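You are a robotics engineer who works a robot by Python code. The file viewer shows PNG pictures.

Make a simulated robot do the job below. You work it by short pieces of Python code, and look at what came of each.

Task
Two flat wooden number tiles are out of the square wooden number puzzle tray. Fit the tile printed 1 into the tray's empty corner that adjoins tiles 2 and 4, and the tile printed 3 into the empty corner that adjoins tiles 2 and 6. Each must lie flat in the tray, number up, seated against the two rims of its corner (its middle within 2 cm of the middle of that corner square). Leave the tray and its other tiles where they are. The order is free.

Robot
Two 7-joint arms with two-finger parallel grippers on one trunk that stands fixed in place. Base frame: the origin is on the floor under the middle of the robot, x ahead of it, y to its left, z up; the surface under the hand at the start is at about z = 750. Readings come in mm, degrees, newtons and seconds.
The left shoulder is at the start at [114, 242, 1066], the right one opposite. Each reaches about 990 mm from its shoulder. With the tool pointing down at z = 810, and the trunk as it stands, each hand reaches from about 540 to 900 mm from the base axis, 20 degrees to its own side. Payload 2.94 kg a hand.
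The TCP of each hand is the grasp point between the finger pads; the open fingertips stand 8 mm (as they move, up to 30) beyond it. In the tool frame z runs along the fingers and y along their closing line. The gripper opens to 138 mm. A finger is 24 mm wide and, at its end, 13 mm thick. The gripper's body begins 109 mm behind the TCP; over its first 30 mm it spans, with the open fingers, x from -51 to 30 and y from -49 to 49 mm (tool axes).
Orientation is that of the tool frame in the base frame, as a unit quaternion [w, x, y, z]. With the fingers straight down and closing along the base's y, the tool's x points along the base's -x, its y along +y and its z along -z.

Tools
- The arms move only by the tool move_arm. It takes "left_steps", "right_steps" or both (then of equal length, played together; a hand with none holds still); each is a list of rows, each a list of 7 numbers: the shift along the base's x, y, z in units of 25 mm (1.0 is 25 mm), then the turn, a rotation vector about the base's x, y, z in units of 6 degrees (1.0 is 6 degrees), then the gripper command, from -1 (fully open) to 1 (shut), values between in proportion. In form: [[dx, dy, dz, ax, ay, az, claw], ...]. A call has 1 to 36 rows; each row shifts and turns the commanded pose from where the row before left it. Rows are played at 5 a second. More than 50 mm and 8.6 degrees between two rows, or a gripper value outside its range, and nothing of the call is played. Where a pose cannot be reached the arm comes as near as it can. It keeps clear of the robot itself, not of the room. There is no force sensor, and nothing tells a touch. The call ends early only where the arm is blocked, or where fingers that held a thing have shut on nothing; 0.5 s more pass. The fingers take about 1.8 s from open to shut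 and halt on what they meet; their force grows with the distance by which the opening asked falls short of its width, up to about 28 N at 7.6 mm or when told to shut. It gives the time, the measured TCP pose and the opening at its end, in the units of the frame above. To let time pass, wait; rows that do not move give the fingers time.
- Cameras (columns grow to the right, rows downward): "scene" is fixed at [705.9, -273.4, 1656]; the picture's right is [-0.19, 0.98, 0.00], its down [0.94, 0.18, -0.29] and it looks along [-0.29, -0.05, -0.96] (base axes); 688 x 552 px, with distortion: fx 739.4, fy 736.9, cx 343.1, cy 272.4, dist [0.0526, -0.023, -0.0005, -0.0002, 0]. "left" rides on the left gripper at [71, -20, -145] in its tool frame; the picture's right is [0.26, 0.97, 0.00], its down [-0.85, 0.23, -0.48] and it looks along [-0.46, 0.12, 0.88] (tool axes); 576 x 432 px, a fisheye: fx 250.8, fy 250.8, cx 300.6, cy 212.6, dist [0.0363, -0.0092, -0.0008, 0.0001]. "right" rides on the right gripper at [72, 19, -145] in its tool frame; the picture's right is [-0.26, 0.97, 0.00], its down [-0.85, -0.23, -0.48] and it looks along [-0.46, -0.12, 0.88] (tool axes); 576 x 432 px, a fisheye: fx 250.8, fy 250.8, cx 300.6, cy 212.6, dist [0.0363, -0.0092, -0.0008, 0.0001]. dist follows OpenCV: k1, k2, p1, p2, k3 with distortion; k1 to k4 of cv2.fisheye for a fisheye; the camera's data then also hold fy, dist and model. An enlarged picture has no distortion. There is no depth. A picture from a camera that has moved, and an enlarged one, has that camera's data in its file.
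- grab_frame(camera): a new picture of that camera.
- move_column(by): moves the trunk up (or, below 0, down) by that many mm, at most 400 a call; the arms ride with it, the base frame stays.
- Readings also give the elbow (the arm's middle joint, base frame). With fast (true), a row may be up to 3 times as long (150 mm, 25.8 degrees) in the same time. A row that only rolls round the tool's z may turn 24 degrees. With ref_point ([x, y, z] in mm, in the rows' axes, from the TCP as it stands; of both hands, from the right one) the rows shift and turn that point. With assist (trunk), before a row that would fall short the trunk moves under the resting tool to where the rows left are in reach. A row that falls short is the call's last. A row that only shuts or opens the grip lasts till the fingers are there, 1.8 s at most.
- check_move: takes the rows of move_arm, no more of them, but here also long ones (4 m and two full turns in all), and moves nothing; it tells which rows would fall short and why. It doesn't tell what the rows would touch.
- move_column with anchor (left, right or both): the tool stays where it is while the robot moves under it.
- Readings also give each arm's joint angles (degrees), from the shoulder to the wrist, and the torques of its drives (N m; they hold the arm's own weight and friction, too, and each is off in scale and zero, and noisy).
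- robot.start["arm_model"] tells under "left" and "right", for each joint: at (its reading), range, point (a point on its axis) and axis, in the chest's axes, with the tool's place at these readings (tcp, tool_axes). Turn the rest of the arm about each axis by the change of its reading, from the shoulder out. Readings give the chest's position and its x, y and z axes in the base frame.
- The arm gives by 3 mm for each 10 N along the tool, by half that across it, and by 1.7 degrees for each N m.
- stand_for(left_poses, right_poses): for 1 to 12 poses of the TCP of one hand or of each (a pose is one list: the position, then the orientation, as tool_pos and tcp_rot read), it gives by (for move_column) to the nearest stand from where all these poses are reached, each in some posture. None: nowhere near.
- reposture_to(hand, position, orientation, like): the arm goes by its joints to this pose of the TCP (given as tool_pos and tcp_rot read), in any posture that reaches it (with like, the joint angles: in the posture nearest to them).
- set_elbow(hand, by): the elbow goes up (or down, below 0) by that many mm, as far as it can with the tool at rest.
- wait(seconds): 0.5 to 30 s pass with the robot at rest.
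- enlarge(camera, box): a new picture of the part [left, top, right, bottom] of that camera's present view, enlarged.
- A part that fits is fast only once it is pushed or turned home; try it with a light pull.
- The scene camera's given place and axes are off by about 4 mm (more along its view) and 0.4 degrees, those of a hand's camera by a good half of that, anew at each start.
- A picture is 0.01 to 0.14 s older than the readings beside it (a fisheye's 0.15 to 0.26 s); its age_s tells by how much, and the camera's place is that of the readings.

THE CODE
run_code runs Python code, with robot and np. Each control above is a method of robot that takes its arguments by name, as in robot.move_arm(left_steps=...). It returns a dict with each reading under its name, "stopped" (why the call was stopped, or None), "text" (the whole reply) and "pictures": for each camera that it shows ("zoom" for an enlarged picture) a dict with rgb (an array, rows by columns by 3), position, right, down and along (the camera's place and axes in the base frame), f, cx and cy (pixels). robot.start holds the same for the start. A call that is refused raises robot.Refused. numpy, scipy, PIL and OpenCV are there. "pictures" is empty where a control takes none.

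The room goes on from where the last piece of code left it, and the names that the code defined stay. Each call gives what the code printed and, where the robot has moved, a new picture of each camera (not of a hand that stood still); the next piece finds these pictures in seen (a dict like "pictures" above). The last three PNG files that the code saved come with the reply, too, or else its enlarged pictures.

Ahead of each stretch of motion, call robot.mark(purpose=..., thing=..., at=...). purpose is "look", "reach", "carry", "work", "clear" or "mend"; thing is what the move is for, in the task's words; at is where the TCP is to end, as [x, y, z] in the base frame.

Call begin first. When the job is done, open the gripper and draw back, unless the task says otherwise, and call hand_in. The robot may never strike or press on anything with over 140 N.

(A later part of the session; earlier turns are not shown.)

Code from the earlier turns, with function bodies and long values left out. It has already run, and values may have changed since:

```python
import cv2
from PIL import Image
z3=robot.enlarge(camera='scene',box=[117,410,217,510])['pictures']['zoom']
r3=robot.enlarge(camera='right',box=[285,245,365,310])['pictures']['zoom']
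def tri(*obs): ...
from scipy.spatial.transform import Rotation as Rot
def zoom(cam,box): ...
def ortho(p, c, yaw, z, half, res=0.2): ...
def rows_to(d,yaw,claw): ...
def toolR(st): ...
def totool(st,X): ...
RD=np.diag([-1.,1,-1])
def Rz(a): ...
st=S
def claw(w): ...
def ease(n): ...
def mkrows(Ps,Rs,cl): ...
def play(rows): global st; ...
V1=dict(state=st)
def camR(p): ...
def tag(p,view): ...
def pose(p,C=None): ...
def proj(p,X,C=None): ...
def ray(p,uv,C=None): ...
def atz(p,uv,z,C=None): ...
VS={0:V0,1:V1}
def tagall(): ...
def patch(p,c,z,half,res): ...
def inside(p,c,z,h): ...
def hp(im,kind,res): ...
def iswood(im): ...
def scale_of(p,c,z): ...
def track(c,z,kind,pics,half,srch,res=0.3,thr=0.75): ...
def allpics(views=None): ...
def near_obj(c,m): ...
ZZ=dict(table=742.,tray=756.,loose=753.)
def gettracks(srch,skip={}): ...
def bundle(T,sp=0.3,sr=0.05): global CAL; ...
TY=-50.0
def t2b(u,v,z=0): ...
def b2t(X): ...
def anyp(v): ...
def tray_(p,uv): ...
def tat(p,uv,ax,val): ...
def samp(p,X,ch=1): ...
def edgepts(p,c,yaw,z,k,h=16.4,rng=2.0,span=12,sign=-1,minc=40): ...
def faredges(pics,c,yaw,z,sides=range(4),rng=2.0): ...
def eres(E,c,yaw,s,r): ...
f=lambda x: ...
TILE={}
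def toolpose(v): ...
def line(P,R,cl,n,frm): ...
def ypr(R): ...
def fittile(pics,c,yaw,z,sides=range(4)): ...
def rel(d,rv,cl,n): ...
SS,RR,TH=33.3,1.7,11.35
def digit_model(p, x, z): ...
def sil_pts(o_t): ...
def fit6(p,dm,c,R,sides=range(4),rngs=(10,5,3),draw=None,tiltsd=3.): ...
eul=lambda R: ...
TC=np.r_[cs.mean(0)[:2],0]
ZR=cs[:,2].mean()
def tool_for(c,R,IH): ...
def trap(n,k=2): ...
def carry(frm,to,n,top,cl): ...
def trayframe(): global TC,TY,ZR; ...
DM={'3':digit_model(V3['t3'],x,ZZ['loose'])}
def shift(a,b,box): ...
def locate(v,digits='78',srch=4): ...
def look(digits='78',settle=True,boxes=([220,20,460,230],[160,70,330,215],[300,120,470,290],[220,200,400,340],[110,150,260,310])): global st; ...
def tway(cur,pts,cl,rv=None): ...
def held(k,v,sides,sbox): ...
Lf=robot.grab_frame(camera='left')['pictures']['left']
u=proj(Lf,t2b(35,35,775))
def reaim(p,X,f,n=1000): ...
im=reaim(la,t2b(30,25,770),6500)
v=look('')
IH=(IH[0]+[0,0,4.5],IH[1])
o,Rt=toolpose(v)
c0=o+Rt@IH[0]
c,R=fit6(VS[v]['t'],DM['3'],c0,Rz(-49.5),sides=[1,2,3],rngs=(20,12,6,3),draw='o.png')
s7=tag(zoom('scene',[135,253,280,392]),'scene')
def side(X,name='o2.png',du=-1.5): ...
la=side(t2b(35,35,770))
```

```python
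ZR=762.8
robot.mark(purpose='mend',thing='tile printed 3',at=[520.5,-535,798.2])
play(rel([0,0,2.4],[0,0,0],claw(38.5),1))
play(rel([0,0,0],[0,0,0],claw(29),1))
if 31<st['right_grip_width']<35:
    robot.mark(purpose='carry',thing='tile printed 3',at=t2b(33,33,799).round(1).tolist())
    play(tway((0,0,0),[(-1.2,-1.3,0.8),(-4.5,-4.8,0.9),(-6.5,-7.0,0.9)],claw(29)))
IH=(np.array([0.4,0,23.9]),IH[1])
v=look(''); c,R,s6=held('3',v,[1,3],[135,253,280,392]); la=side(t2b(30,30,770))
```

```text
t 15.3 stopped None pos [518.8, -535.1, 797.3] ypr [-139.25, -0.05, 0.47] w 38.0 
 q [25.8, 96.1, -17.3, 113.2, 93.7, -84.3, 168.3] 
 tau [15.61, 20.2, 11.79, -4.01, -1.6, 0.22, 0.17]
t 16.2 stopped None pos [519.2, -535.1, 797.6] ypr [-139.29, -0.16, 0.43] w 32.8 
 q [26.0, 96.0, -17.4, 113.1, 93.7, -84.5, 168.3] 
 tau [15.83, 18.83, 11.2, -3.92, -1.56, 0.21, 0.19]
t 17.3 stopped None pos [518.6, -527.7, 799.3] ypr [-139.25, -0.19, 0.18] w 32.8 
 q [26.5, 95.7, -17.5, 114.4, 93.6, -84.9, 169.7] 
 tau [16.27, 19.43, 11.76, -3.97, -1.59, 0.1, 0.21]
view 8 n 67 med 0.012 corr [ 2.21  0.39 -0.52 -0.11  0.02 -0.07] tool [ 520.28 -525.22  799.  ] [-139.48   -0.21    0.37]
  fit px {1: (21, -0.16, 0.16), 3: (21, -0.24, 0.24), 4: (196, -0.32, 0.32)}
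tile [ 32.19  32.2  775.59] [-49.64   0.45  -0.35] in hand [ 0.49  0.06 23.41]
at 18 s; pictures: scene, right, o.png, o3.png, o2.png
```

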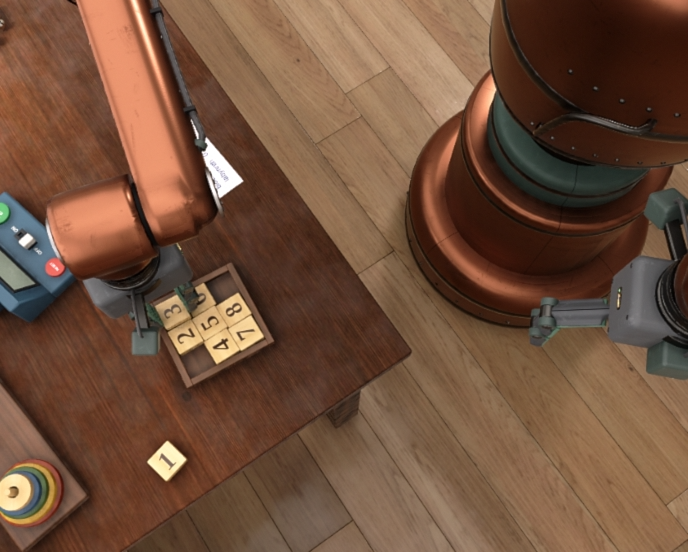

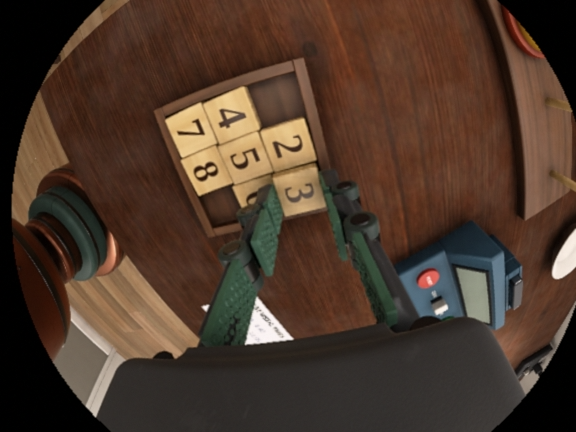

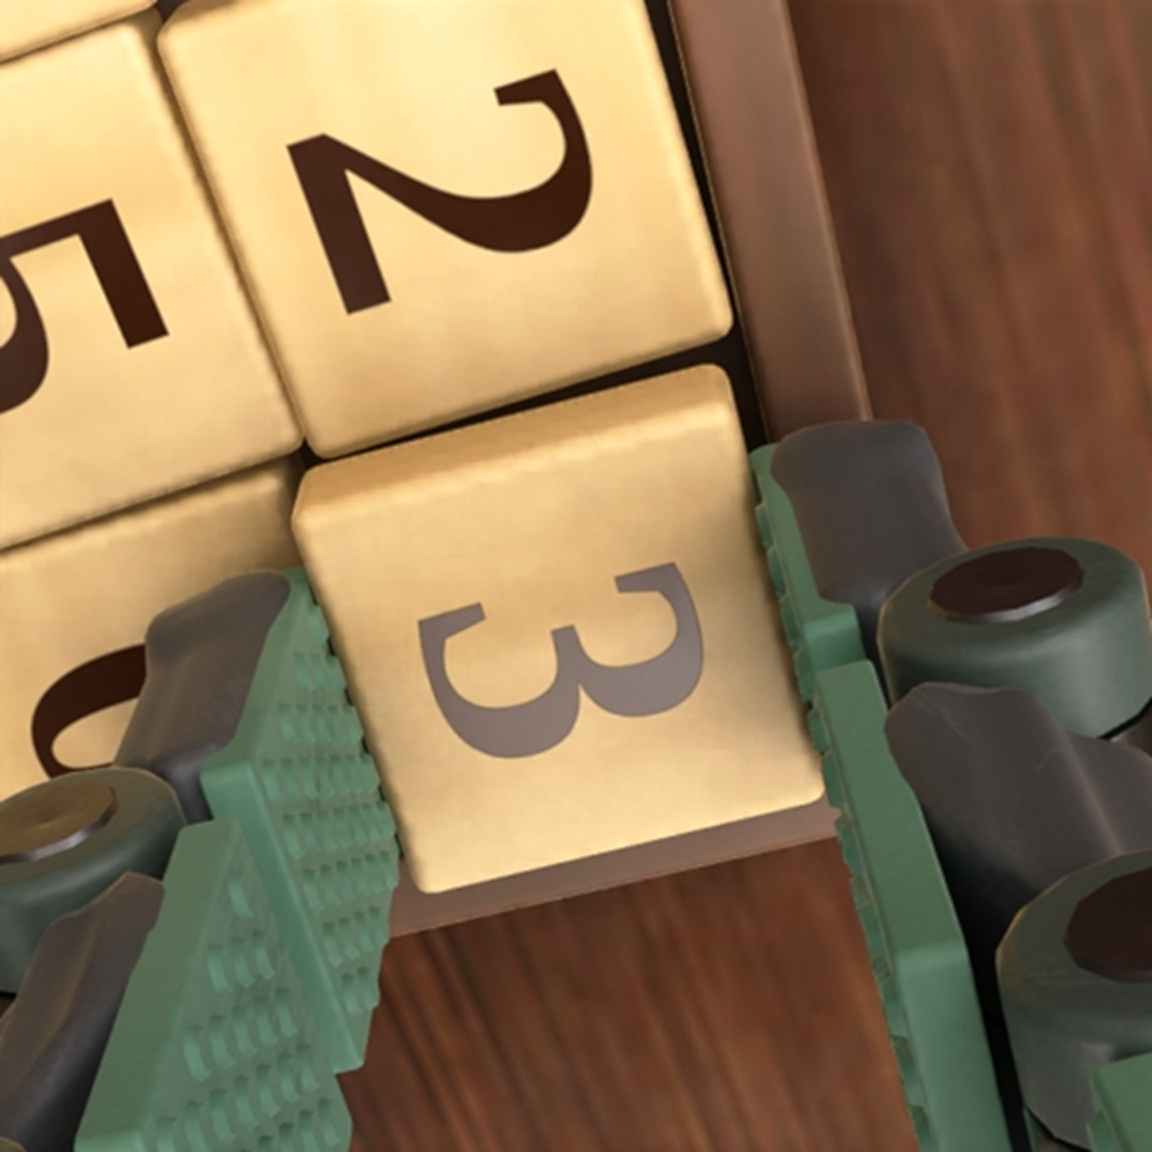

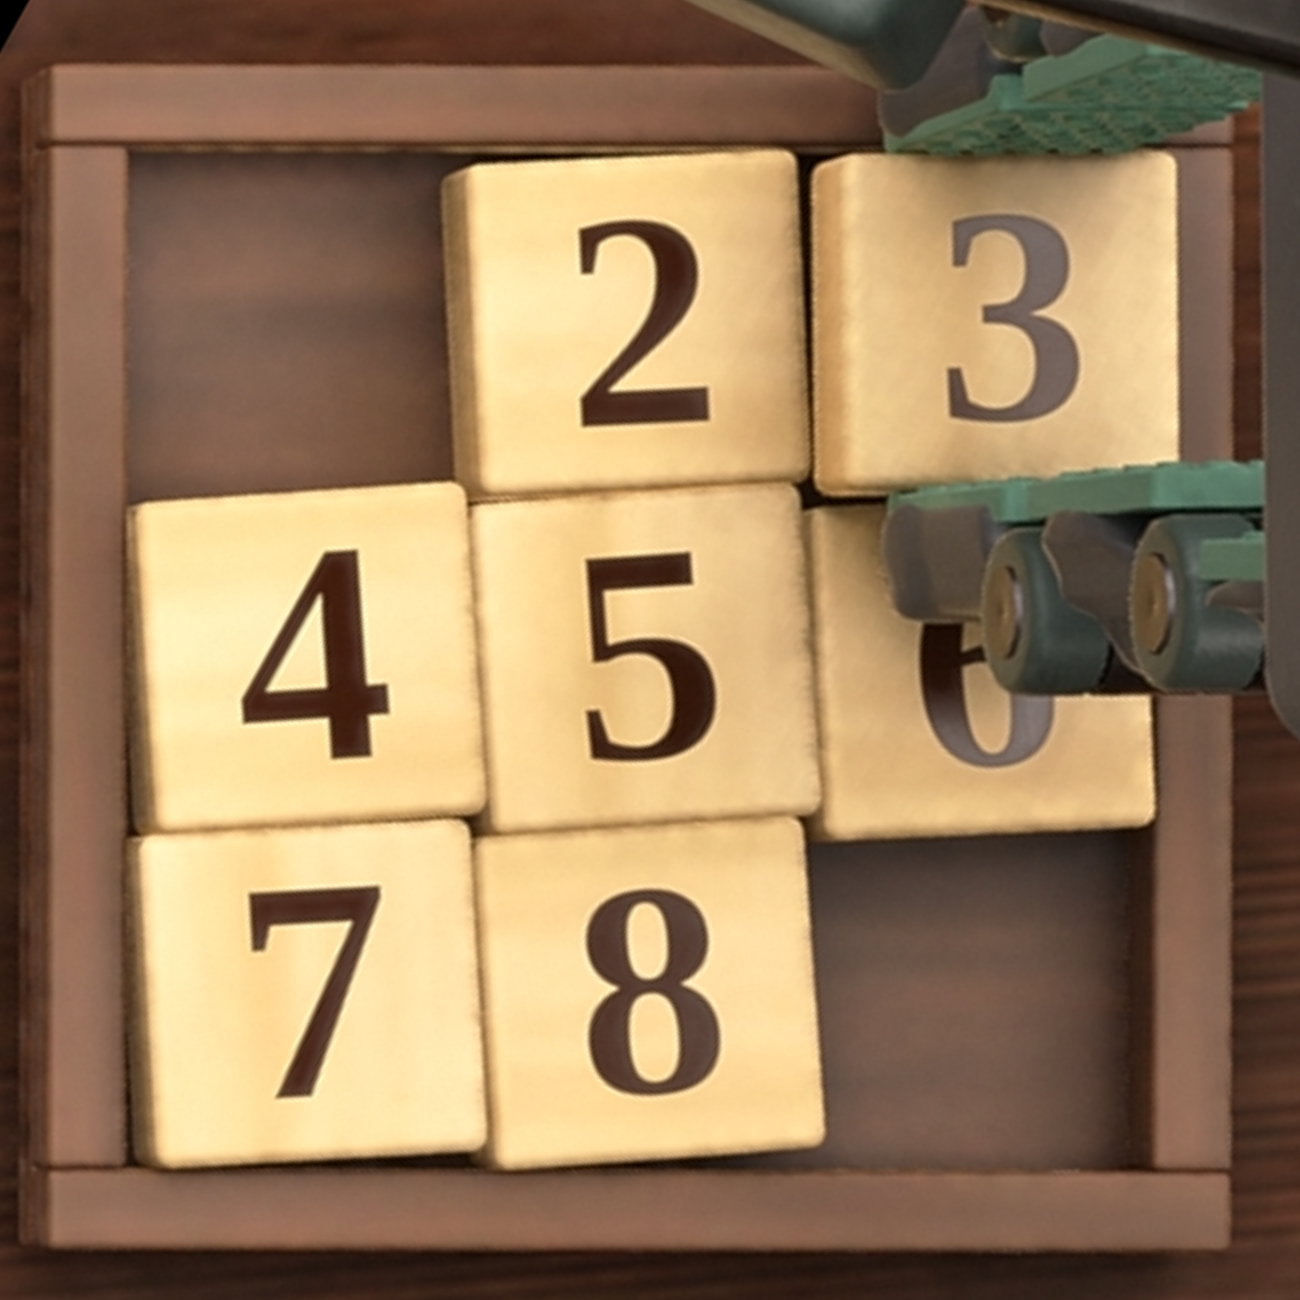

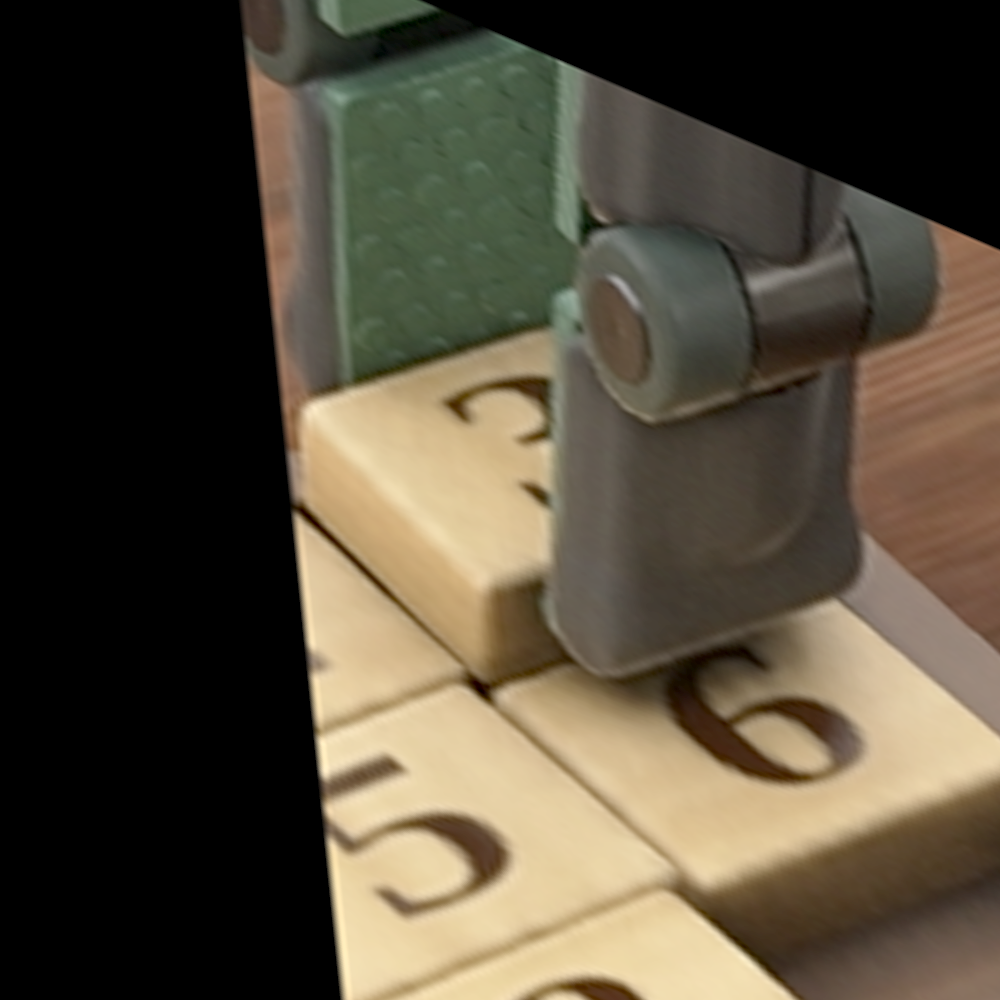

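```python
robot.mark(purpose='carry',thing='tile printed 3',at=t2b(33.5,33.3,795.9).round(1).tolist())
play(tway((0,0,0),[(0.3,0.3,-2.4),(0.9,1.1,-3.2)],claw(29)))
IH=(np.array([0.49,0.06,23.41]),IH[1])
v=look(''); c,R,s6=held('3',v,[3],[135,253,280,392])
```

```text
t 18.5 stopped None pos [518.2, -527.5, 795.8] ypr [-139.25, -0.19, 0.18] w 32.8 
 q [26.5, 95.3, -17.7, 114.1, 93.2, -84.9, 169.7] 
 tau [14.92, 19.15, 11.33, -4.38, -1.61, 0.26, 0.11]
view 9 n 66 med 0.013 corr [ 1.65  0.62 -1.15 -0.11  0.05 -0.17] tool [ 520.85 -526.34  795.6 ] [-139.49   -0.17    0.33]
  fit px {3: (21, -0.11, 0.11), 4: (196, -0.2, 0.2)}
tile [ 32.01  33.52 773.21] [-49.36  -0.26   0.39] in hand [ 0.93  0.2  22.39]
at 19 s; pictures: scene, right, o.png, o3.png
```

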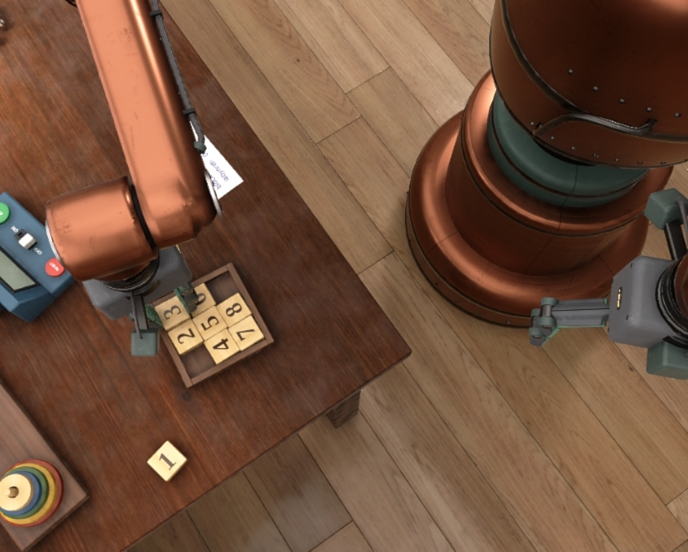

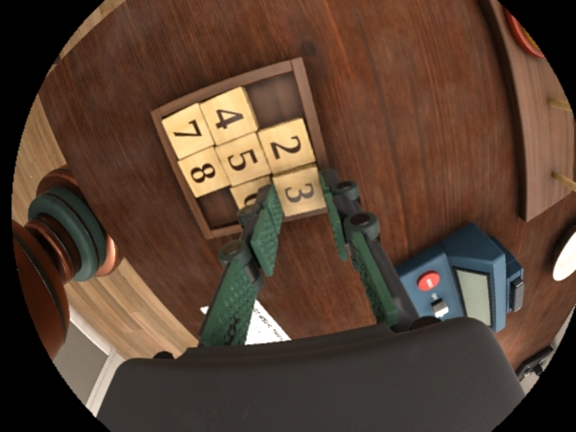

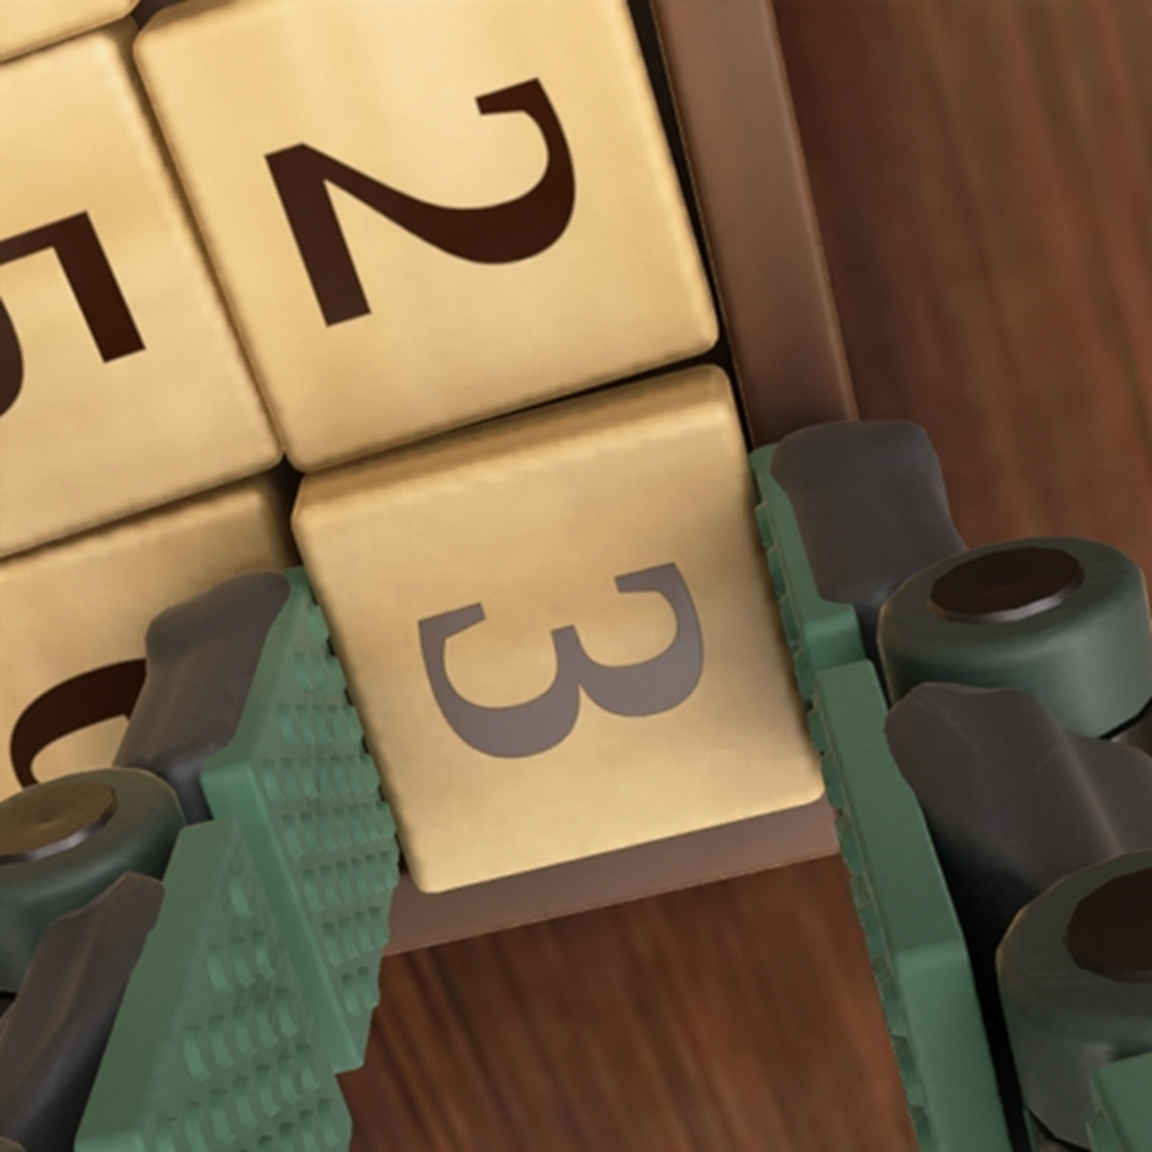

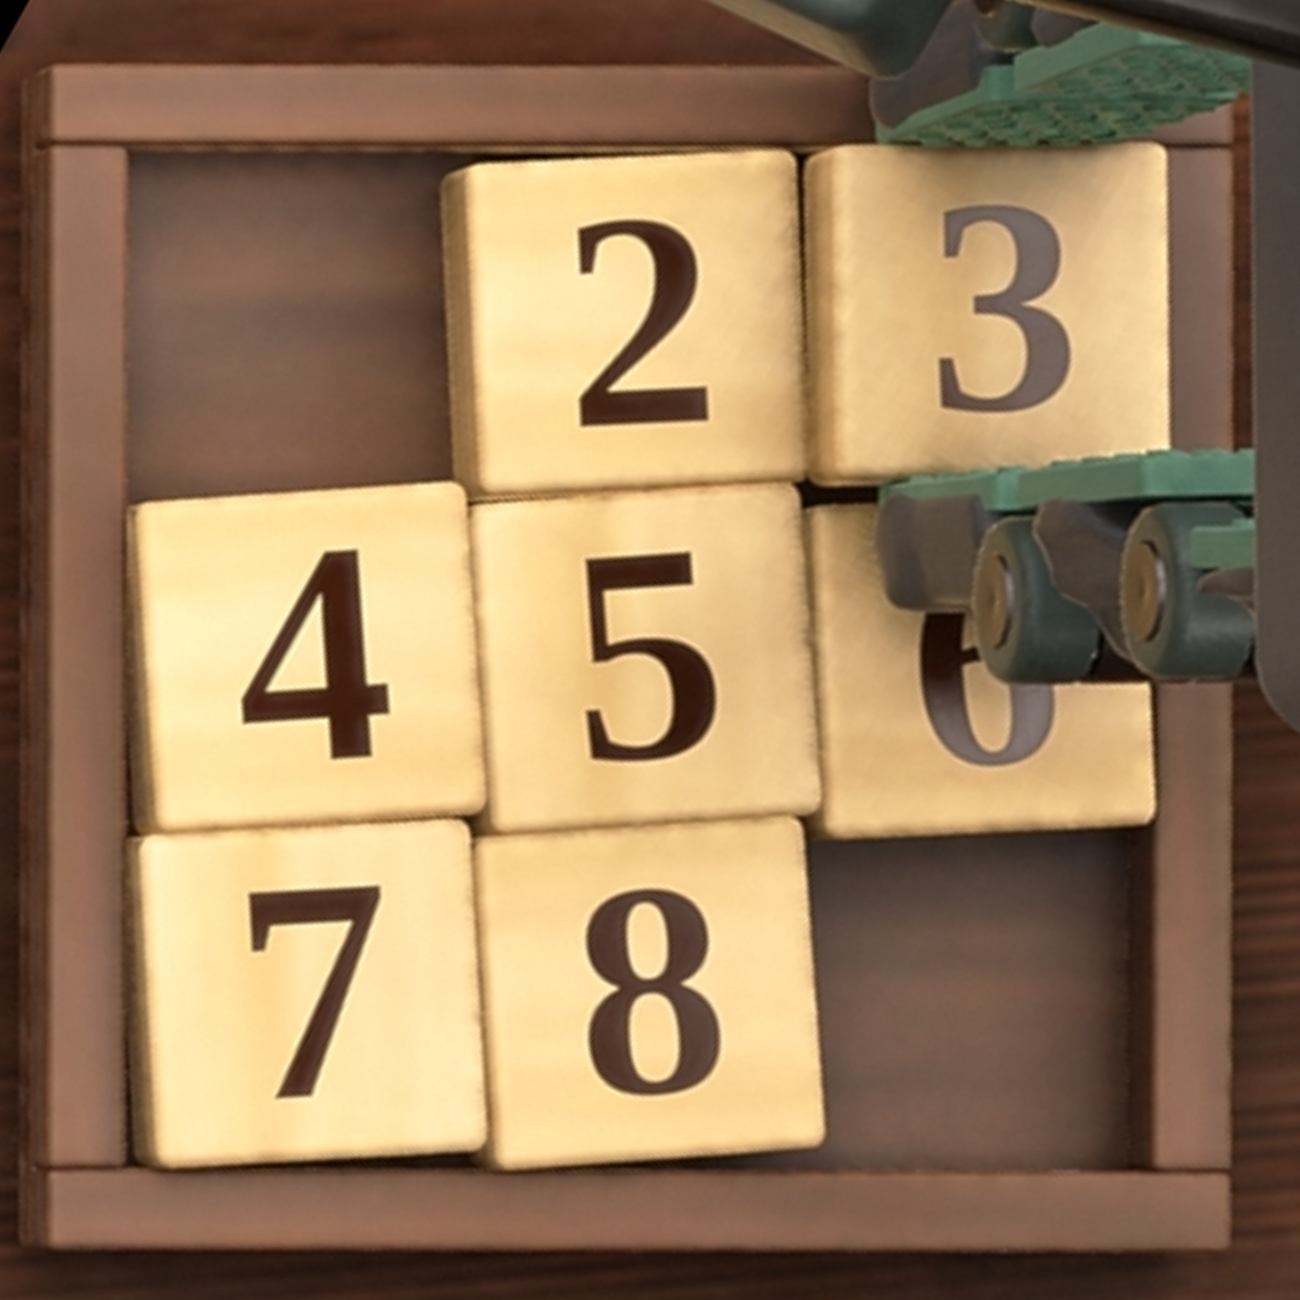

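```python
robot.mark(purpose='clear',thing='tile printed 3',at=[520.8,-526.3,795.6])
play(rel([0,0,0],[0,0,0],claw(41),1))
t9=tag(zoom('right',[245,130,357,242]),9)
c,R=fit6(t9,DM['3'],t2b(32.45,33.4,ZZ['tray']),Rz(-49.5),sides=[3],rngs=(14,8,4,3),draw='o.png'); print(b2t(c),eul(R))
la=side(t2b(30,30,770))
s9=tag(zoom('scene',[135,253,280,392]),'scene'); Image.fromarray(ortho(s9,TC,TY,ZR,65,0.1)).save('o3.png')
x1=fittile([z3,r3,V1['t1']],TILE['1'],TILE['1'][2],ZZ['loose']); print(x1)
```

```text
t 19.5 stopped None pos [520.4, -528.2, 795.7] ypr [-139.4, -0.19, 0.18] w 41.4 
 q [26.6, 95.2, -17.7, 113.9, 93.3, -84.9, 169.5] 
 tau [15.61, 18.14, 10.66, -3.94, -1.23, 0.15, 0.1]
  fit px {3: (21, -0.09, 0.09), 4: (196, -0.19, 0.19)}
[ 31.77  34.08 766.81] [-49.13  -0.23   0.19]
  edges [(0, 'scene', 13, -0.08), (1, 'scene', 8, 0.03), (1, 0, 42, -0.03), (2, 0, 24, -0.08), (1, 1, 36, 0.0)]
[ 695.01 -488.74 -121.32]
at 20 s; pictures: scene, right, o.png, o2.png, o3.png
```

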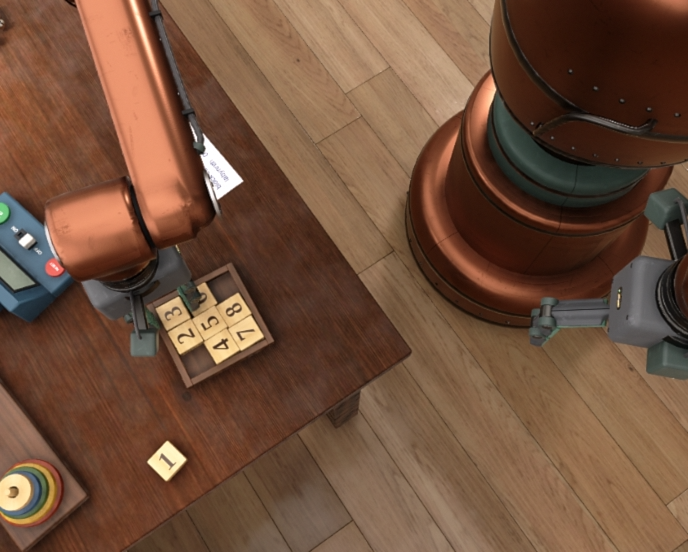

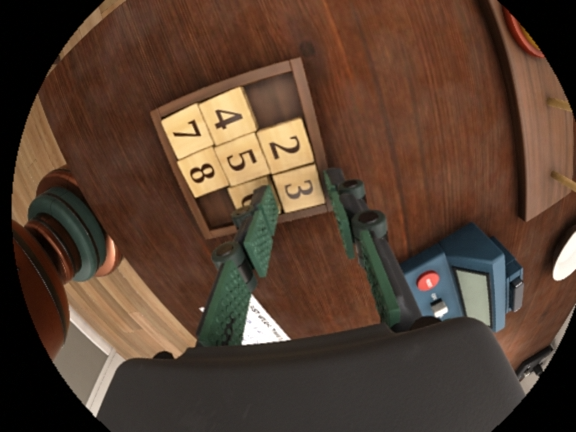

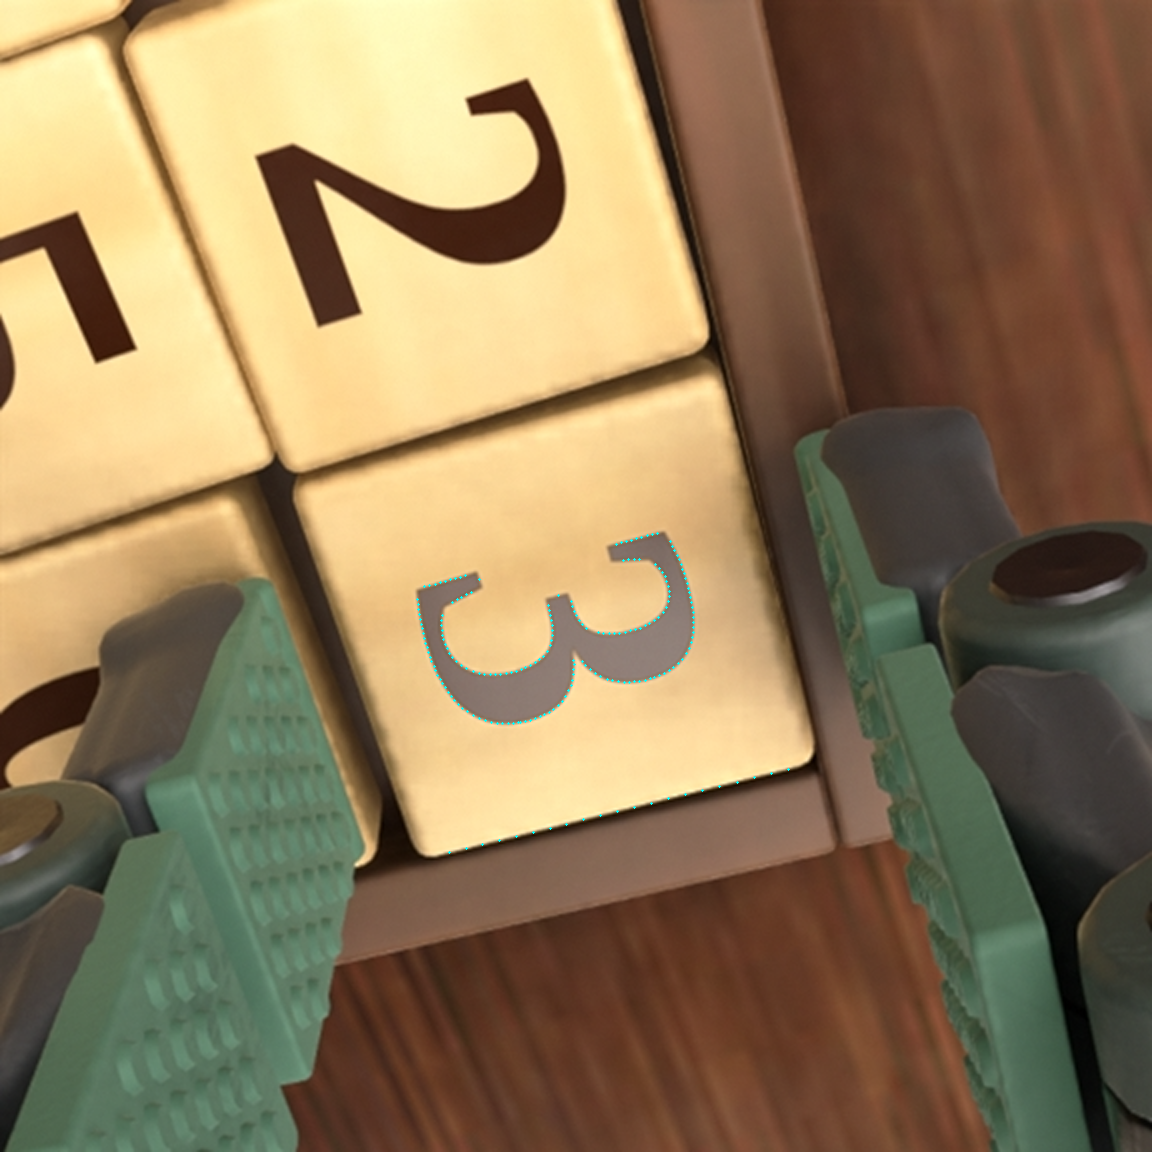

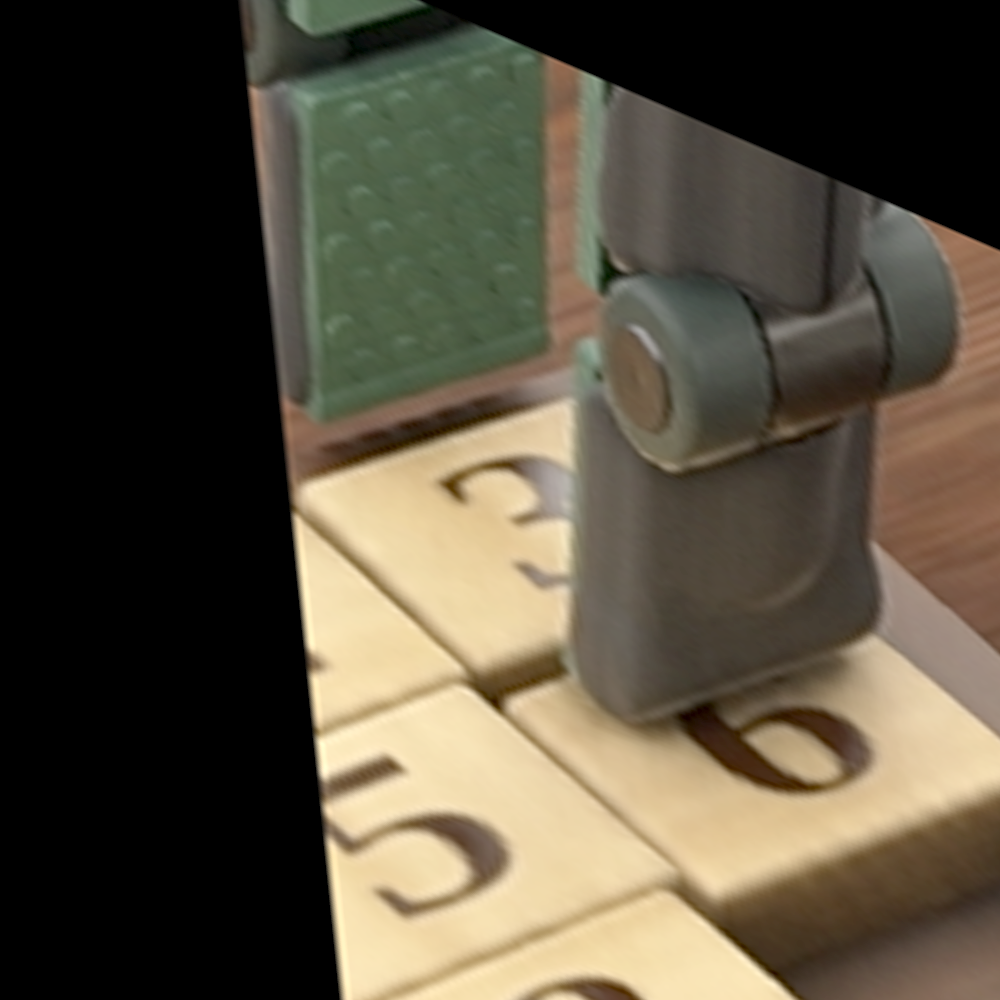

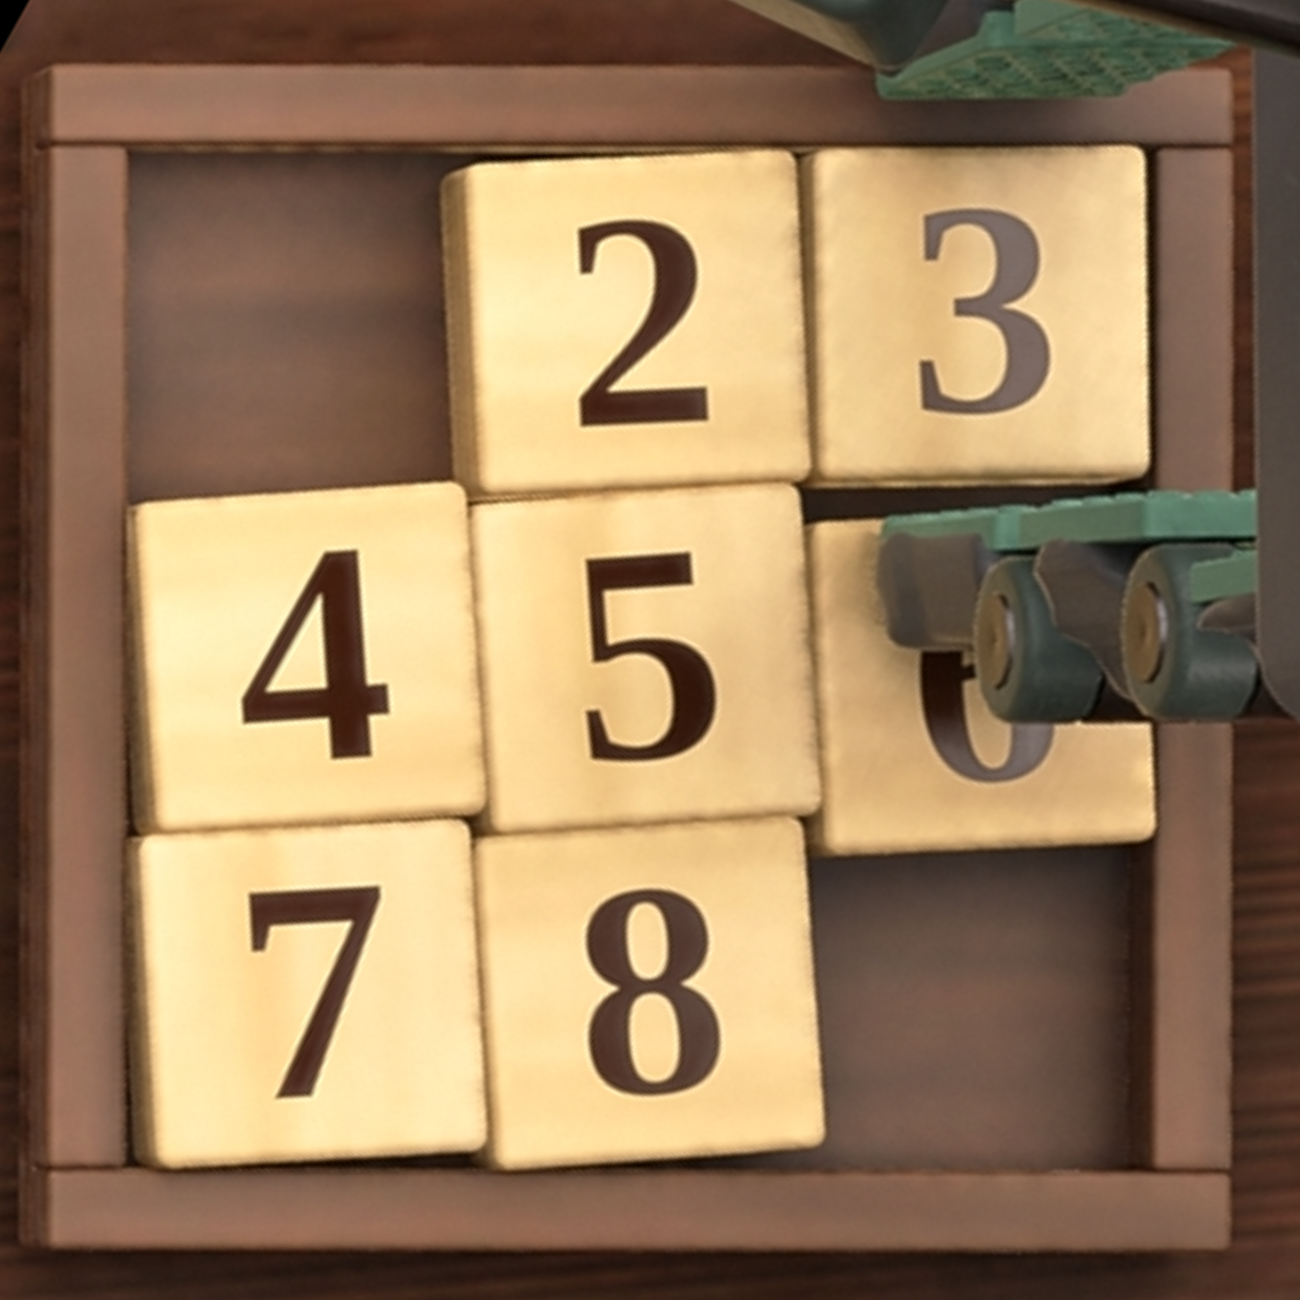

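```python
G1=np.array([695.0,-488.75,785.6])
p0,R0=toolpose(9); R1=Rz(-121.32)@RD
n=14; t=np.linspace(0,1,n+1); sm=lambda a:(lambda b:b*b*(3-2*b))(np.clip(a,0,1))
h=sm((t-0.05)/0.75); top=825; z=p0[2]+(top-p0[2])*sm(t/0.28)+(G1[2]-top)*sm((t-0.55)/0.45)
rv=Rot.from_matrix(R1@R0.T).as_rotvec()
rows=mkrows([np.r_[(p0+(G1-p0)*a)[:2],b] for a,b in zip(h,z)],[Rot.from_rotvec(rv*k).as_matrix()@R0 for k in sm(t/0.6)],[claw(41)]*3+[claw(48)]*(n-3))
chk=robot.check_move(right_steps=rows)['text']; print(chk,np.abs(rows).max(0))
if 'every row' in chk:
    robot.mark(purpose='reach',thing='tile printed 1',at=G1.tolist())
    play(rows)
    v=look('',boxes=([230,20,460,230],[130,200,280,350],[300,120,470,290],[220,200,400,340],[200,90,340,220]))
    x1=fittile([z3,r3,VS[v]['t']],x1,x1[2],ZZ['loose']); print(x1)
    o,Rt=toolpose(v); print('in hand',(np.r_[x1[:2],ZZ['loose']]-o)@Rt)
    DM['1']=digit_model(VS[v]['t'],x1,ZZ['loose'])
    c,R=fit6(VS[v]['t'],DM['1'],np.r_[x1[:2],ZZ['loose']],Rz(x1[2]),sides=[0,2],draw='o.png'); print(c,eul(R))
```

```text
every row is in reach [0.98 0.21 0.42 0.01 0.   0.54 0.41]
t 22.8 stopped None pos [691.9, -490.1, 786.7] ypr [-121.33, 0.17, -0.3] w 48.6 
 q [60.4, 65.6, -34.3, 81.1, 76.6, -100.8, 144.0] 
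 tau [27.46, 14.91, 10.22, 0.14, -1.68, 0.28, 0.13]
view 10 n 27 med 0.018 corr [ 1.55 -0.1  -0.96 -0.12 -0.01 -0.09] tool [ 695.27 -489.39  786.04] [-121.56    0.11   -0.2 ]
  edges [(0, 'scene', 13, -0.14), (1, 'scene', 8, 0.0), (1, 0, 42, -0.05), (2, 0, 24, -0.02), (0, 10, 28, 0.04), (3, 10, 12, -0.19)]
[ 695.   -488.81 -121.33]
in hand [ 0.31 -0.45 24.83]
  fit px {0: (21, -0.09, 0.09), 2: (21, -0.07, 0.07), 4: (142, -0.1, 0.1)}
[ 694.83 -488.97  760.67] [-121.35   -0.61   -0.23]
at 23 s; pictures: scene, right, o.png
```

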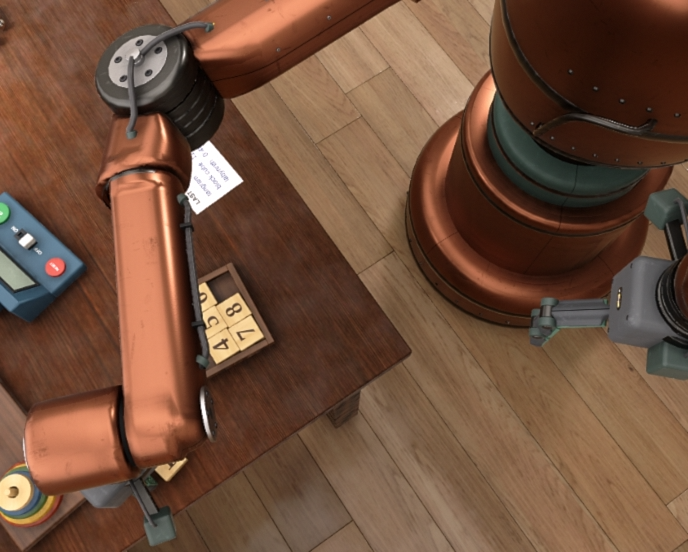

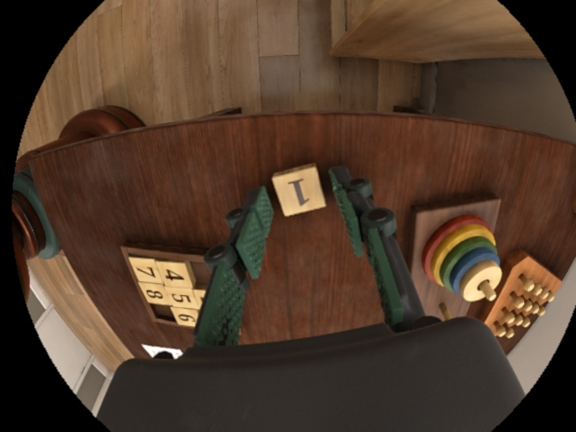

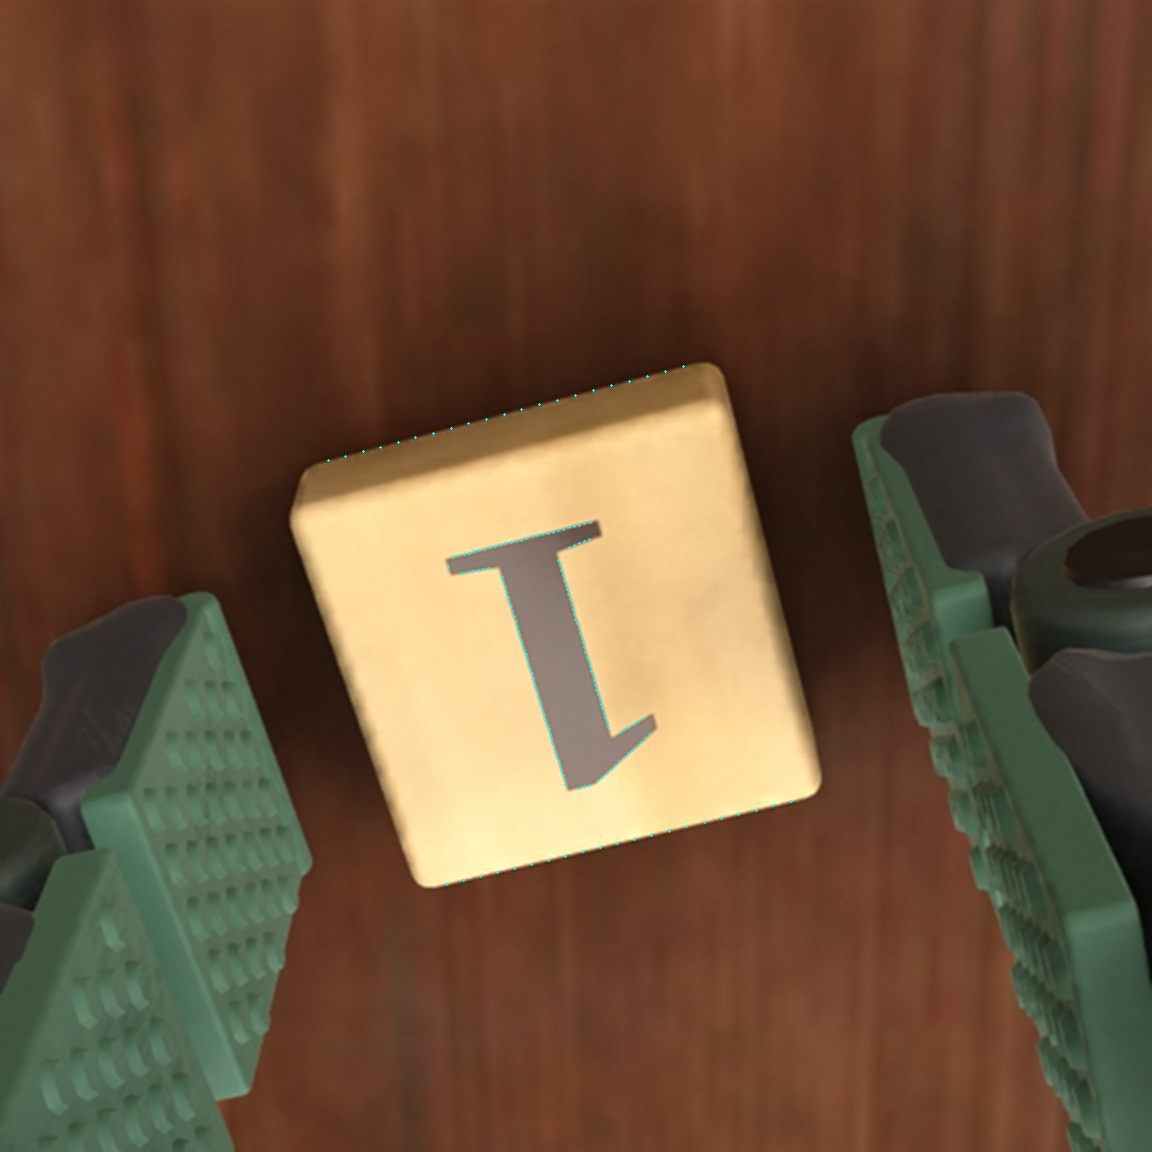

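```python
robot.mark(purpose='reach',thing='tile printed 1',at=[695.2,-489.3,785.5])
play(rel([0,0,-0.5],[0,0,0],claw(29),1)+rel([0,0,0],[0,0,0],claw(29),1))
g1=tag(zoom('right',[245,130,357,242]),10); g1['position']=anyp(10)['position']; g1['R0']=anyp(10)['R0']
c,R=fit6(g1,DM['1'],np.r_[x1[:2],ZZ['loose']],Rz(x1[2]),sides=[0,2],draw='o.png',tiltsd=0.2); print(c,eul(R))
o,Rt=toolpose(10); IH=((c-o)@Rt,Rt.T@Rz(eul(R)[0])); print(IH[0])
```

```text
t 24.6 stopped None pos [691.8, -490.5, 786.4] ypr [-121.33, 0.27, -0.24] w 33.3 
 q [60.3, 65.6, -34.2, 81.0, 76.6, -100.7, 143.9] 
 tau [26.48, 15.74, 9.88, -0.29, -1.41, -0.01, 0.12]
  fit px {0: (21, -0.11, 0.11), 2: (21, -0.09, 0.09), 4: (142, -0.2, 0.2)}
[ 695.14 -489.11  760.93] [-121.46   -0.64   -0.01]
[ 0.13 -0.17 25.11]
at 25 s; pictures: scene, right, o.png
```

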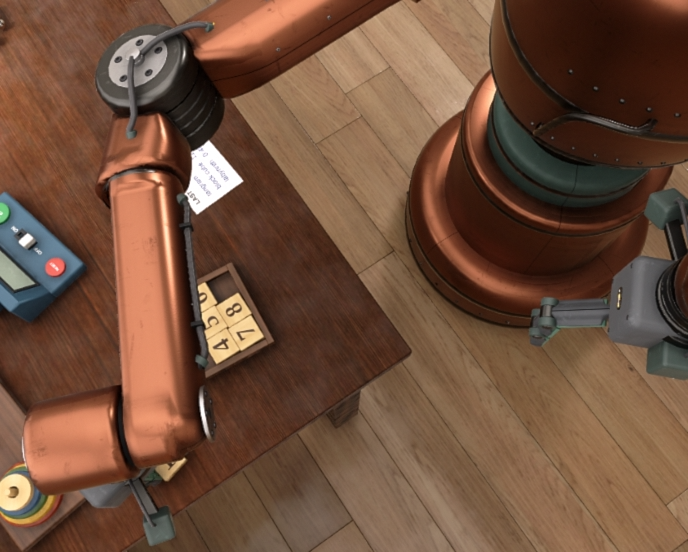

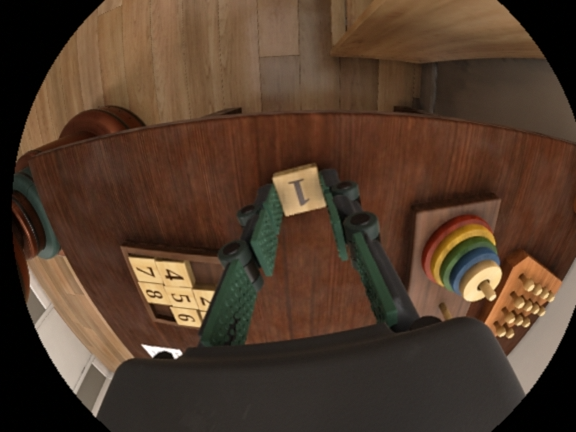

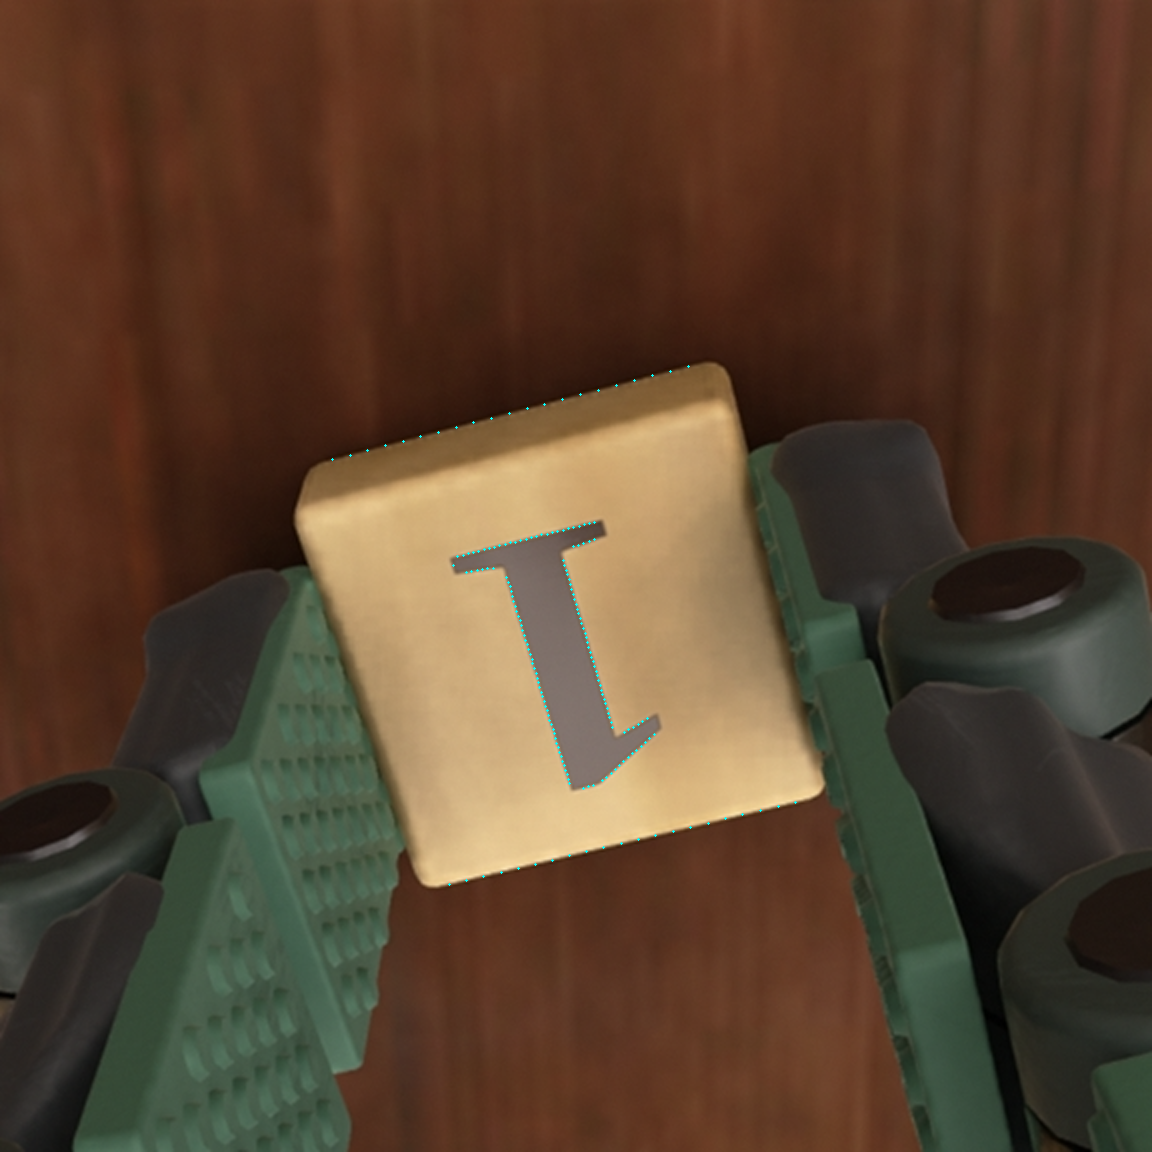

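```python
IH=(np.array([0.3,-0.1,24.6]),IH[1])
to=tool_for(t2b(-39.8,37.0,765.2+TH),Rz(TY+0.4),IH); print(to[0],ypr(to[1]))
p0,R0=toolpose(10); p0=p0-[0,0,0.3]; p1,R1=to
n=14; t=np.linspace(0,1,n+1); h=sm((t-0.07)/0.73); top=822; z=p0[2]+(top-p0[2])*sm(t/0.35)+(p1[2]-top)*sm((t-0.6)/0.4)
rv=Rot.from_matrix(R1@R0.T).as_rotvec(); s=np.r_[0,trap(11),1,1]
rows=mkrows([np.r_[(p0+(p1-p0)*a)[:2],b] for a,b in zip(h,z)],[Rot.from_rotvec(rv*k).as_matrix()@R0 for k in s],claw(29))
chk=robot.check_move(right_steps=rows)['text']; print(chk,np.abs(rows).max(0))
if 'every row' in chk:
    robot.mark(purpose='carry',thing='tile printed 1',at=p1.round(1).tolist())
    play(rows)
    B1=([220,20,460,230],[140,50,310,215],[300,120,470,290],[220,200,400,340],[110,150,260,310])
    v=look('',boxes=B1); c,R,s6=held('1',v,[0,2],[135,253,280,392]); la=side(t2b(-33,33,770))
```

```text
[ 579.33 -482.67  801.15] [-49.7    0.11  -0.2 ]
every row is in reach [0.67 0.04 0.44 0.   0.   1.33 0.58]
t 27.9 stopped None pos [577.0, -483.9, 800.5] ypr [-49.8, 0.41, 0.06] w 33.3 
 q [44.1, 83.4, -27.0, 108.6, 88.3, -94.8, 84.1] 
 tau [19.82, 18.02, 12.15, -2.18, -1.62, 0.25, 0.07]
view 11 n 63 med 0.009 corr [ 1.24  0.46 -1.35  0.07 -0.05 -0.1 ] tool [ 578.38 -481.62  800.87] [-49.85   0.2    0.19]
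  fit px {0: (21, 0.0, 0.01), 2: (21, -0.01, 0.01), 4: (142, -0.01, 0.1)}
tile [-39.83  35.75 775.72] [-49.74  -0.53   0.5 ] in hand [ 0.1  -0.18 25.15]
at 28 s; pictures: scene, right, o.png, o3.png, o2.png
```

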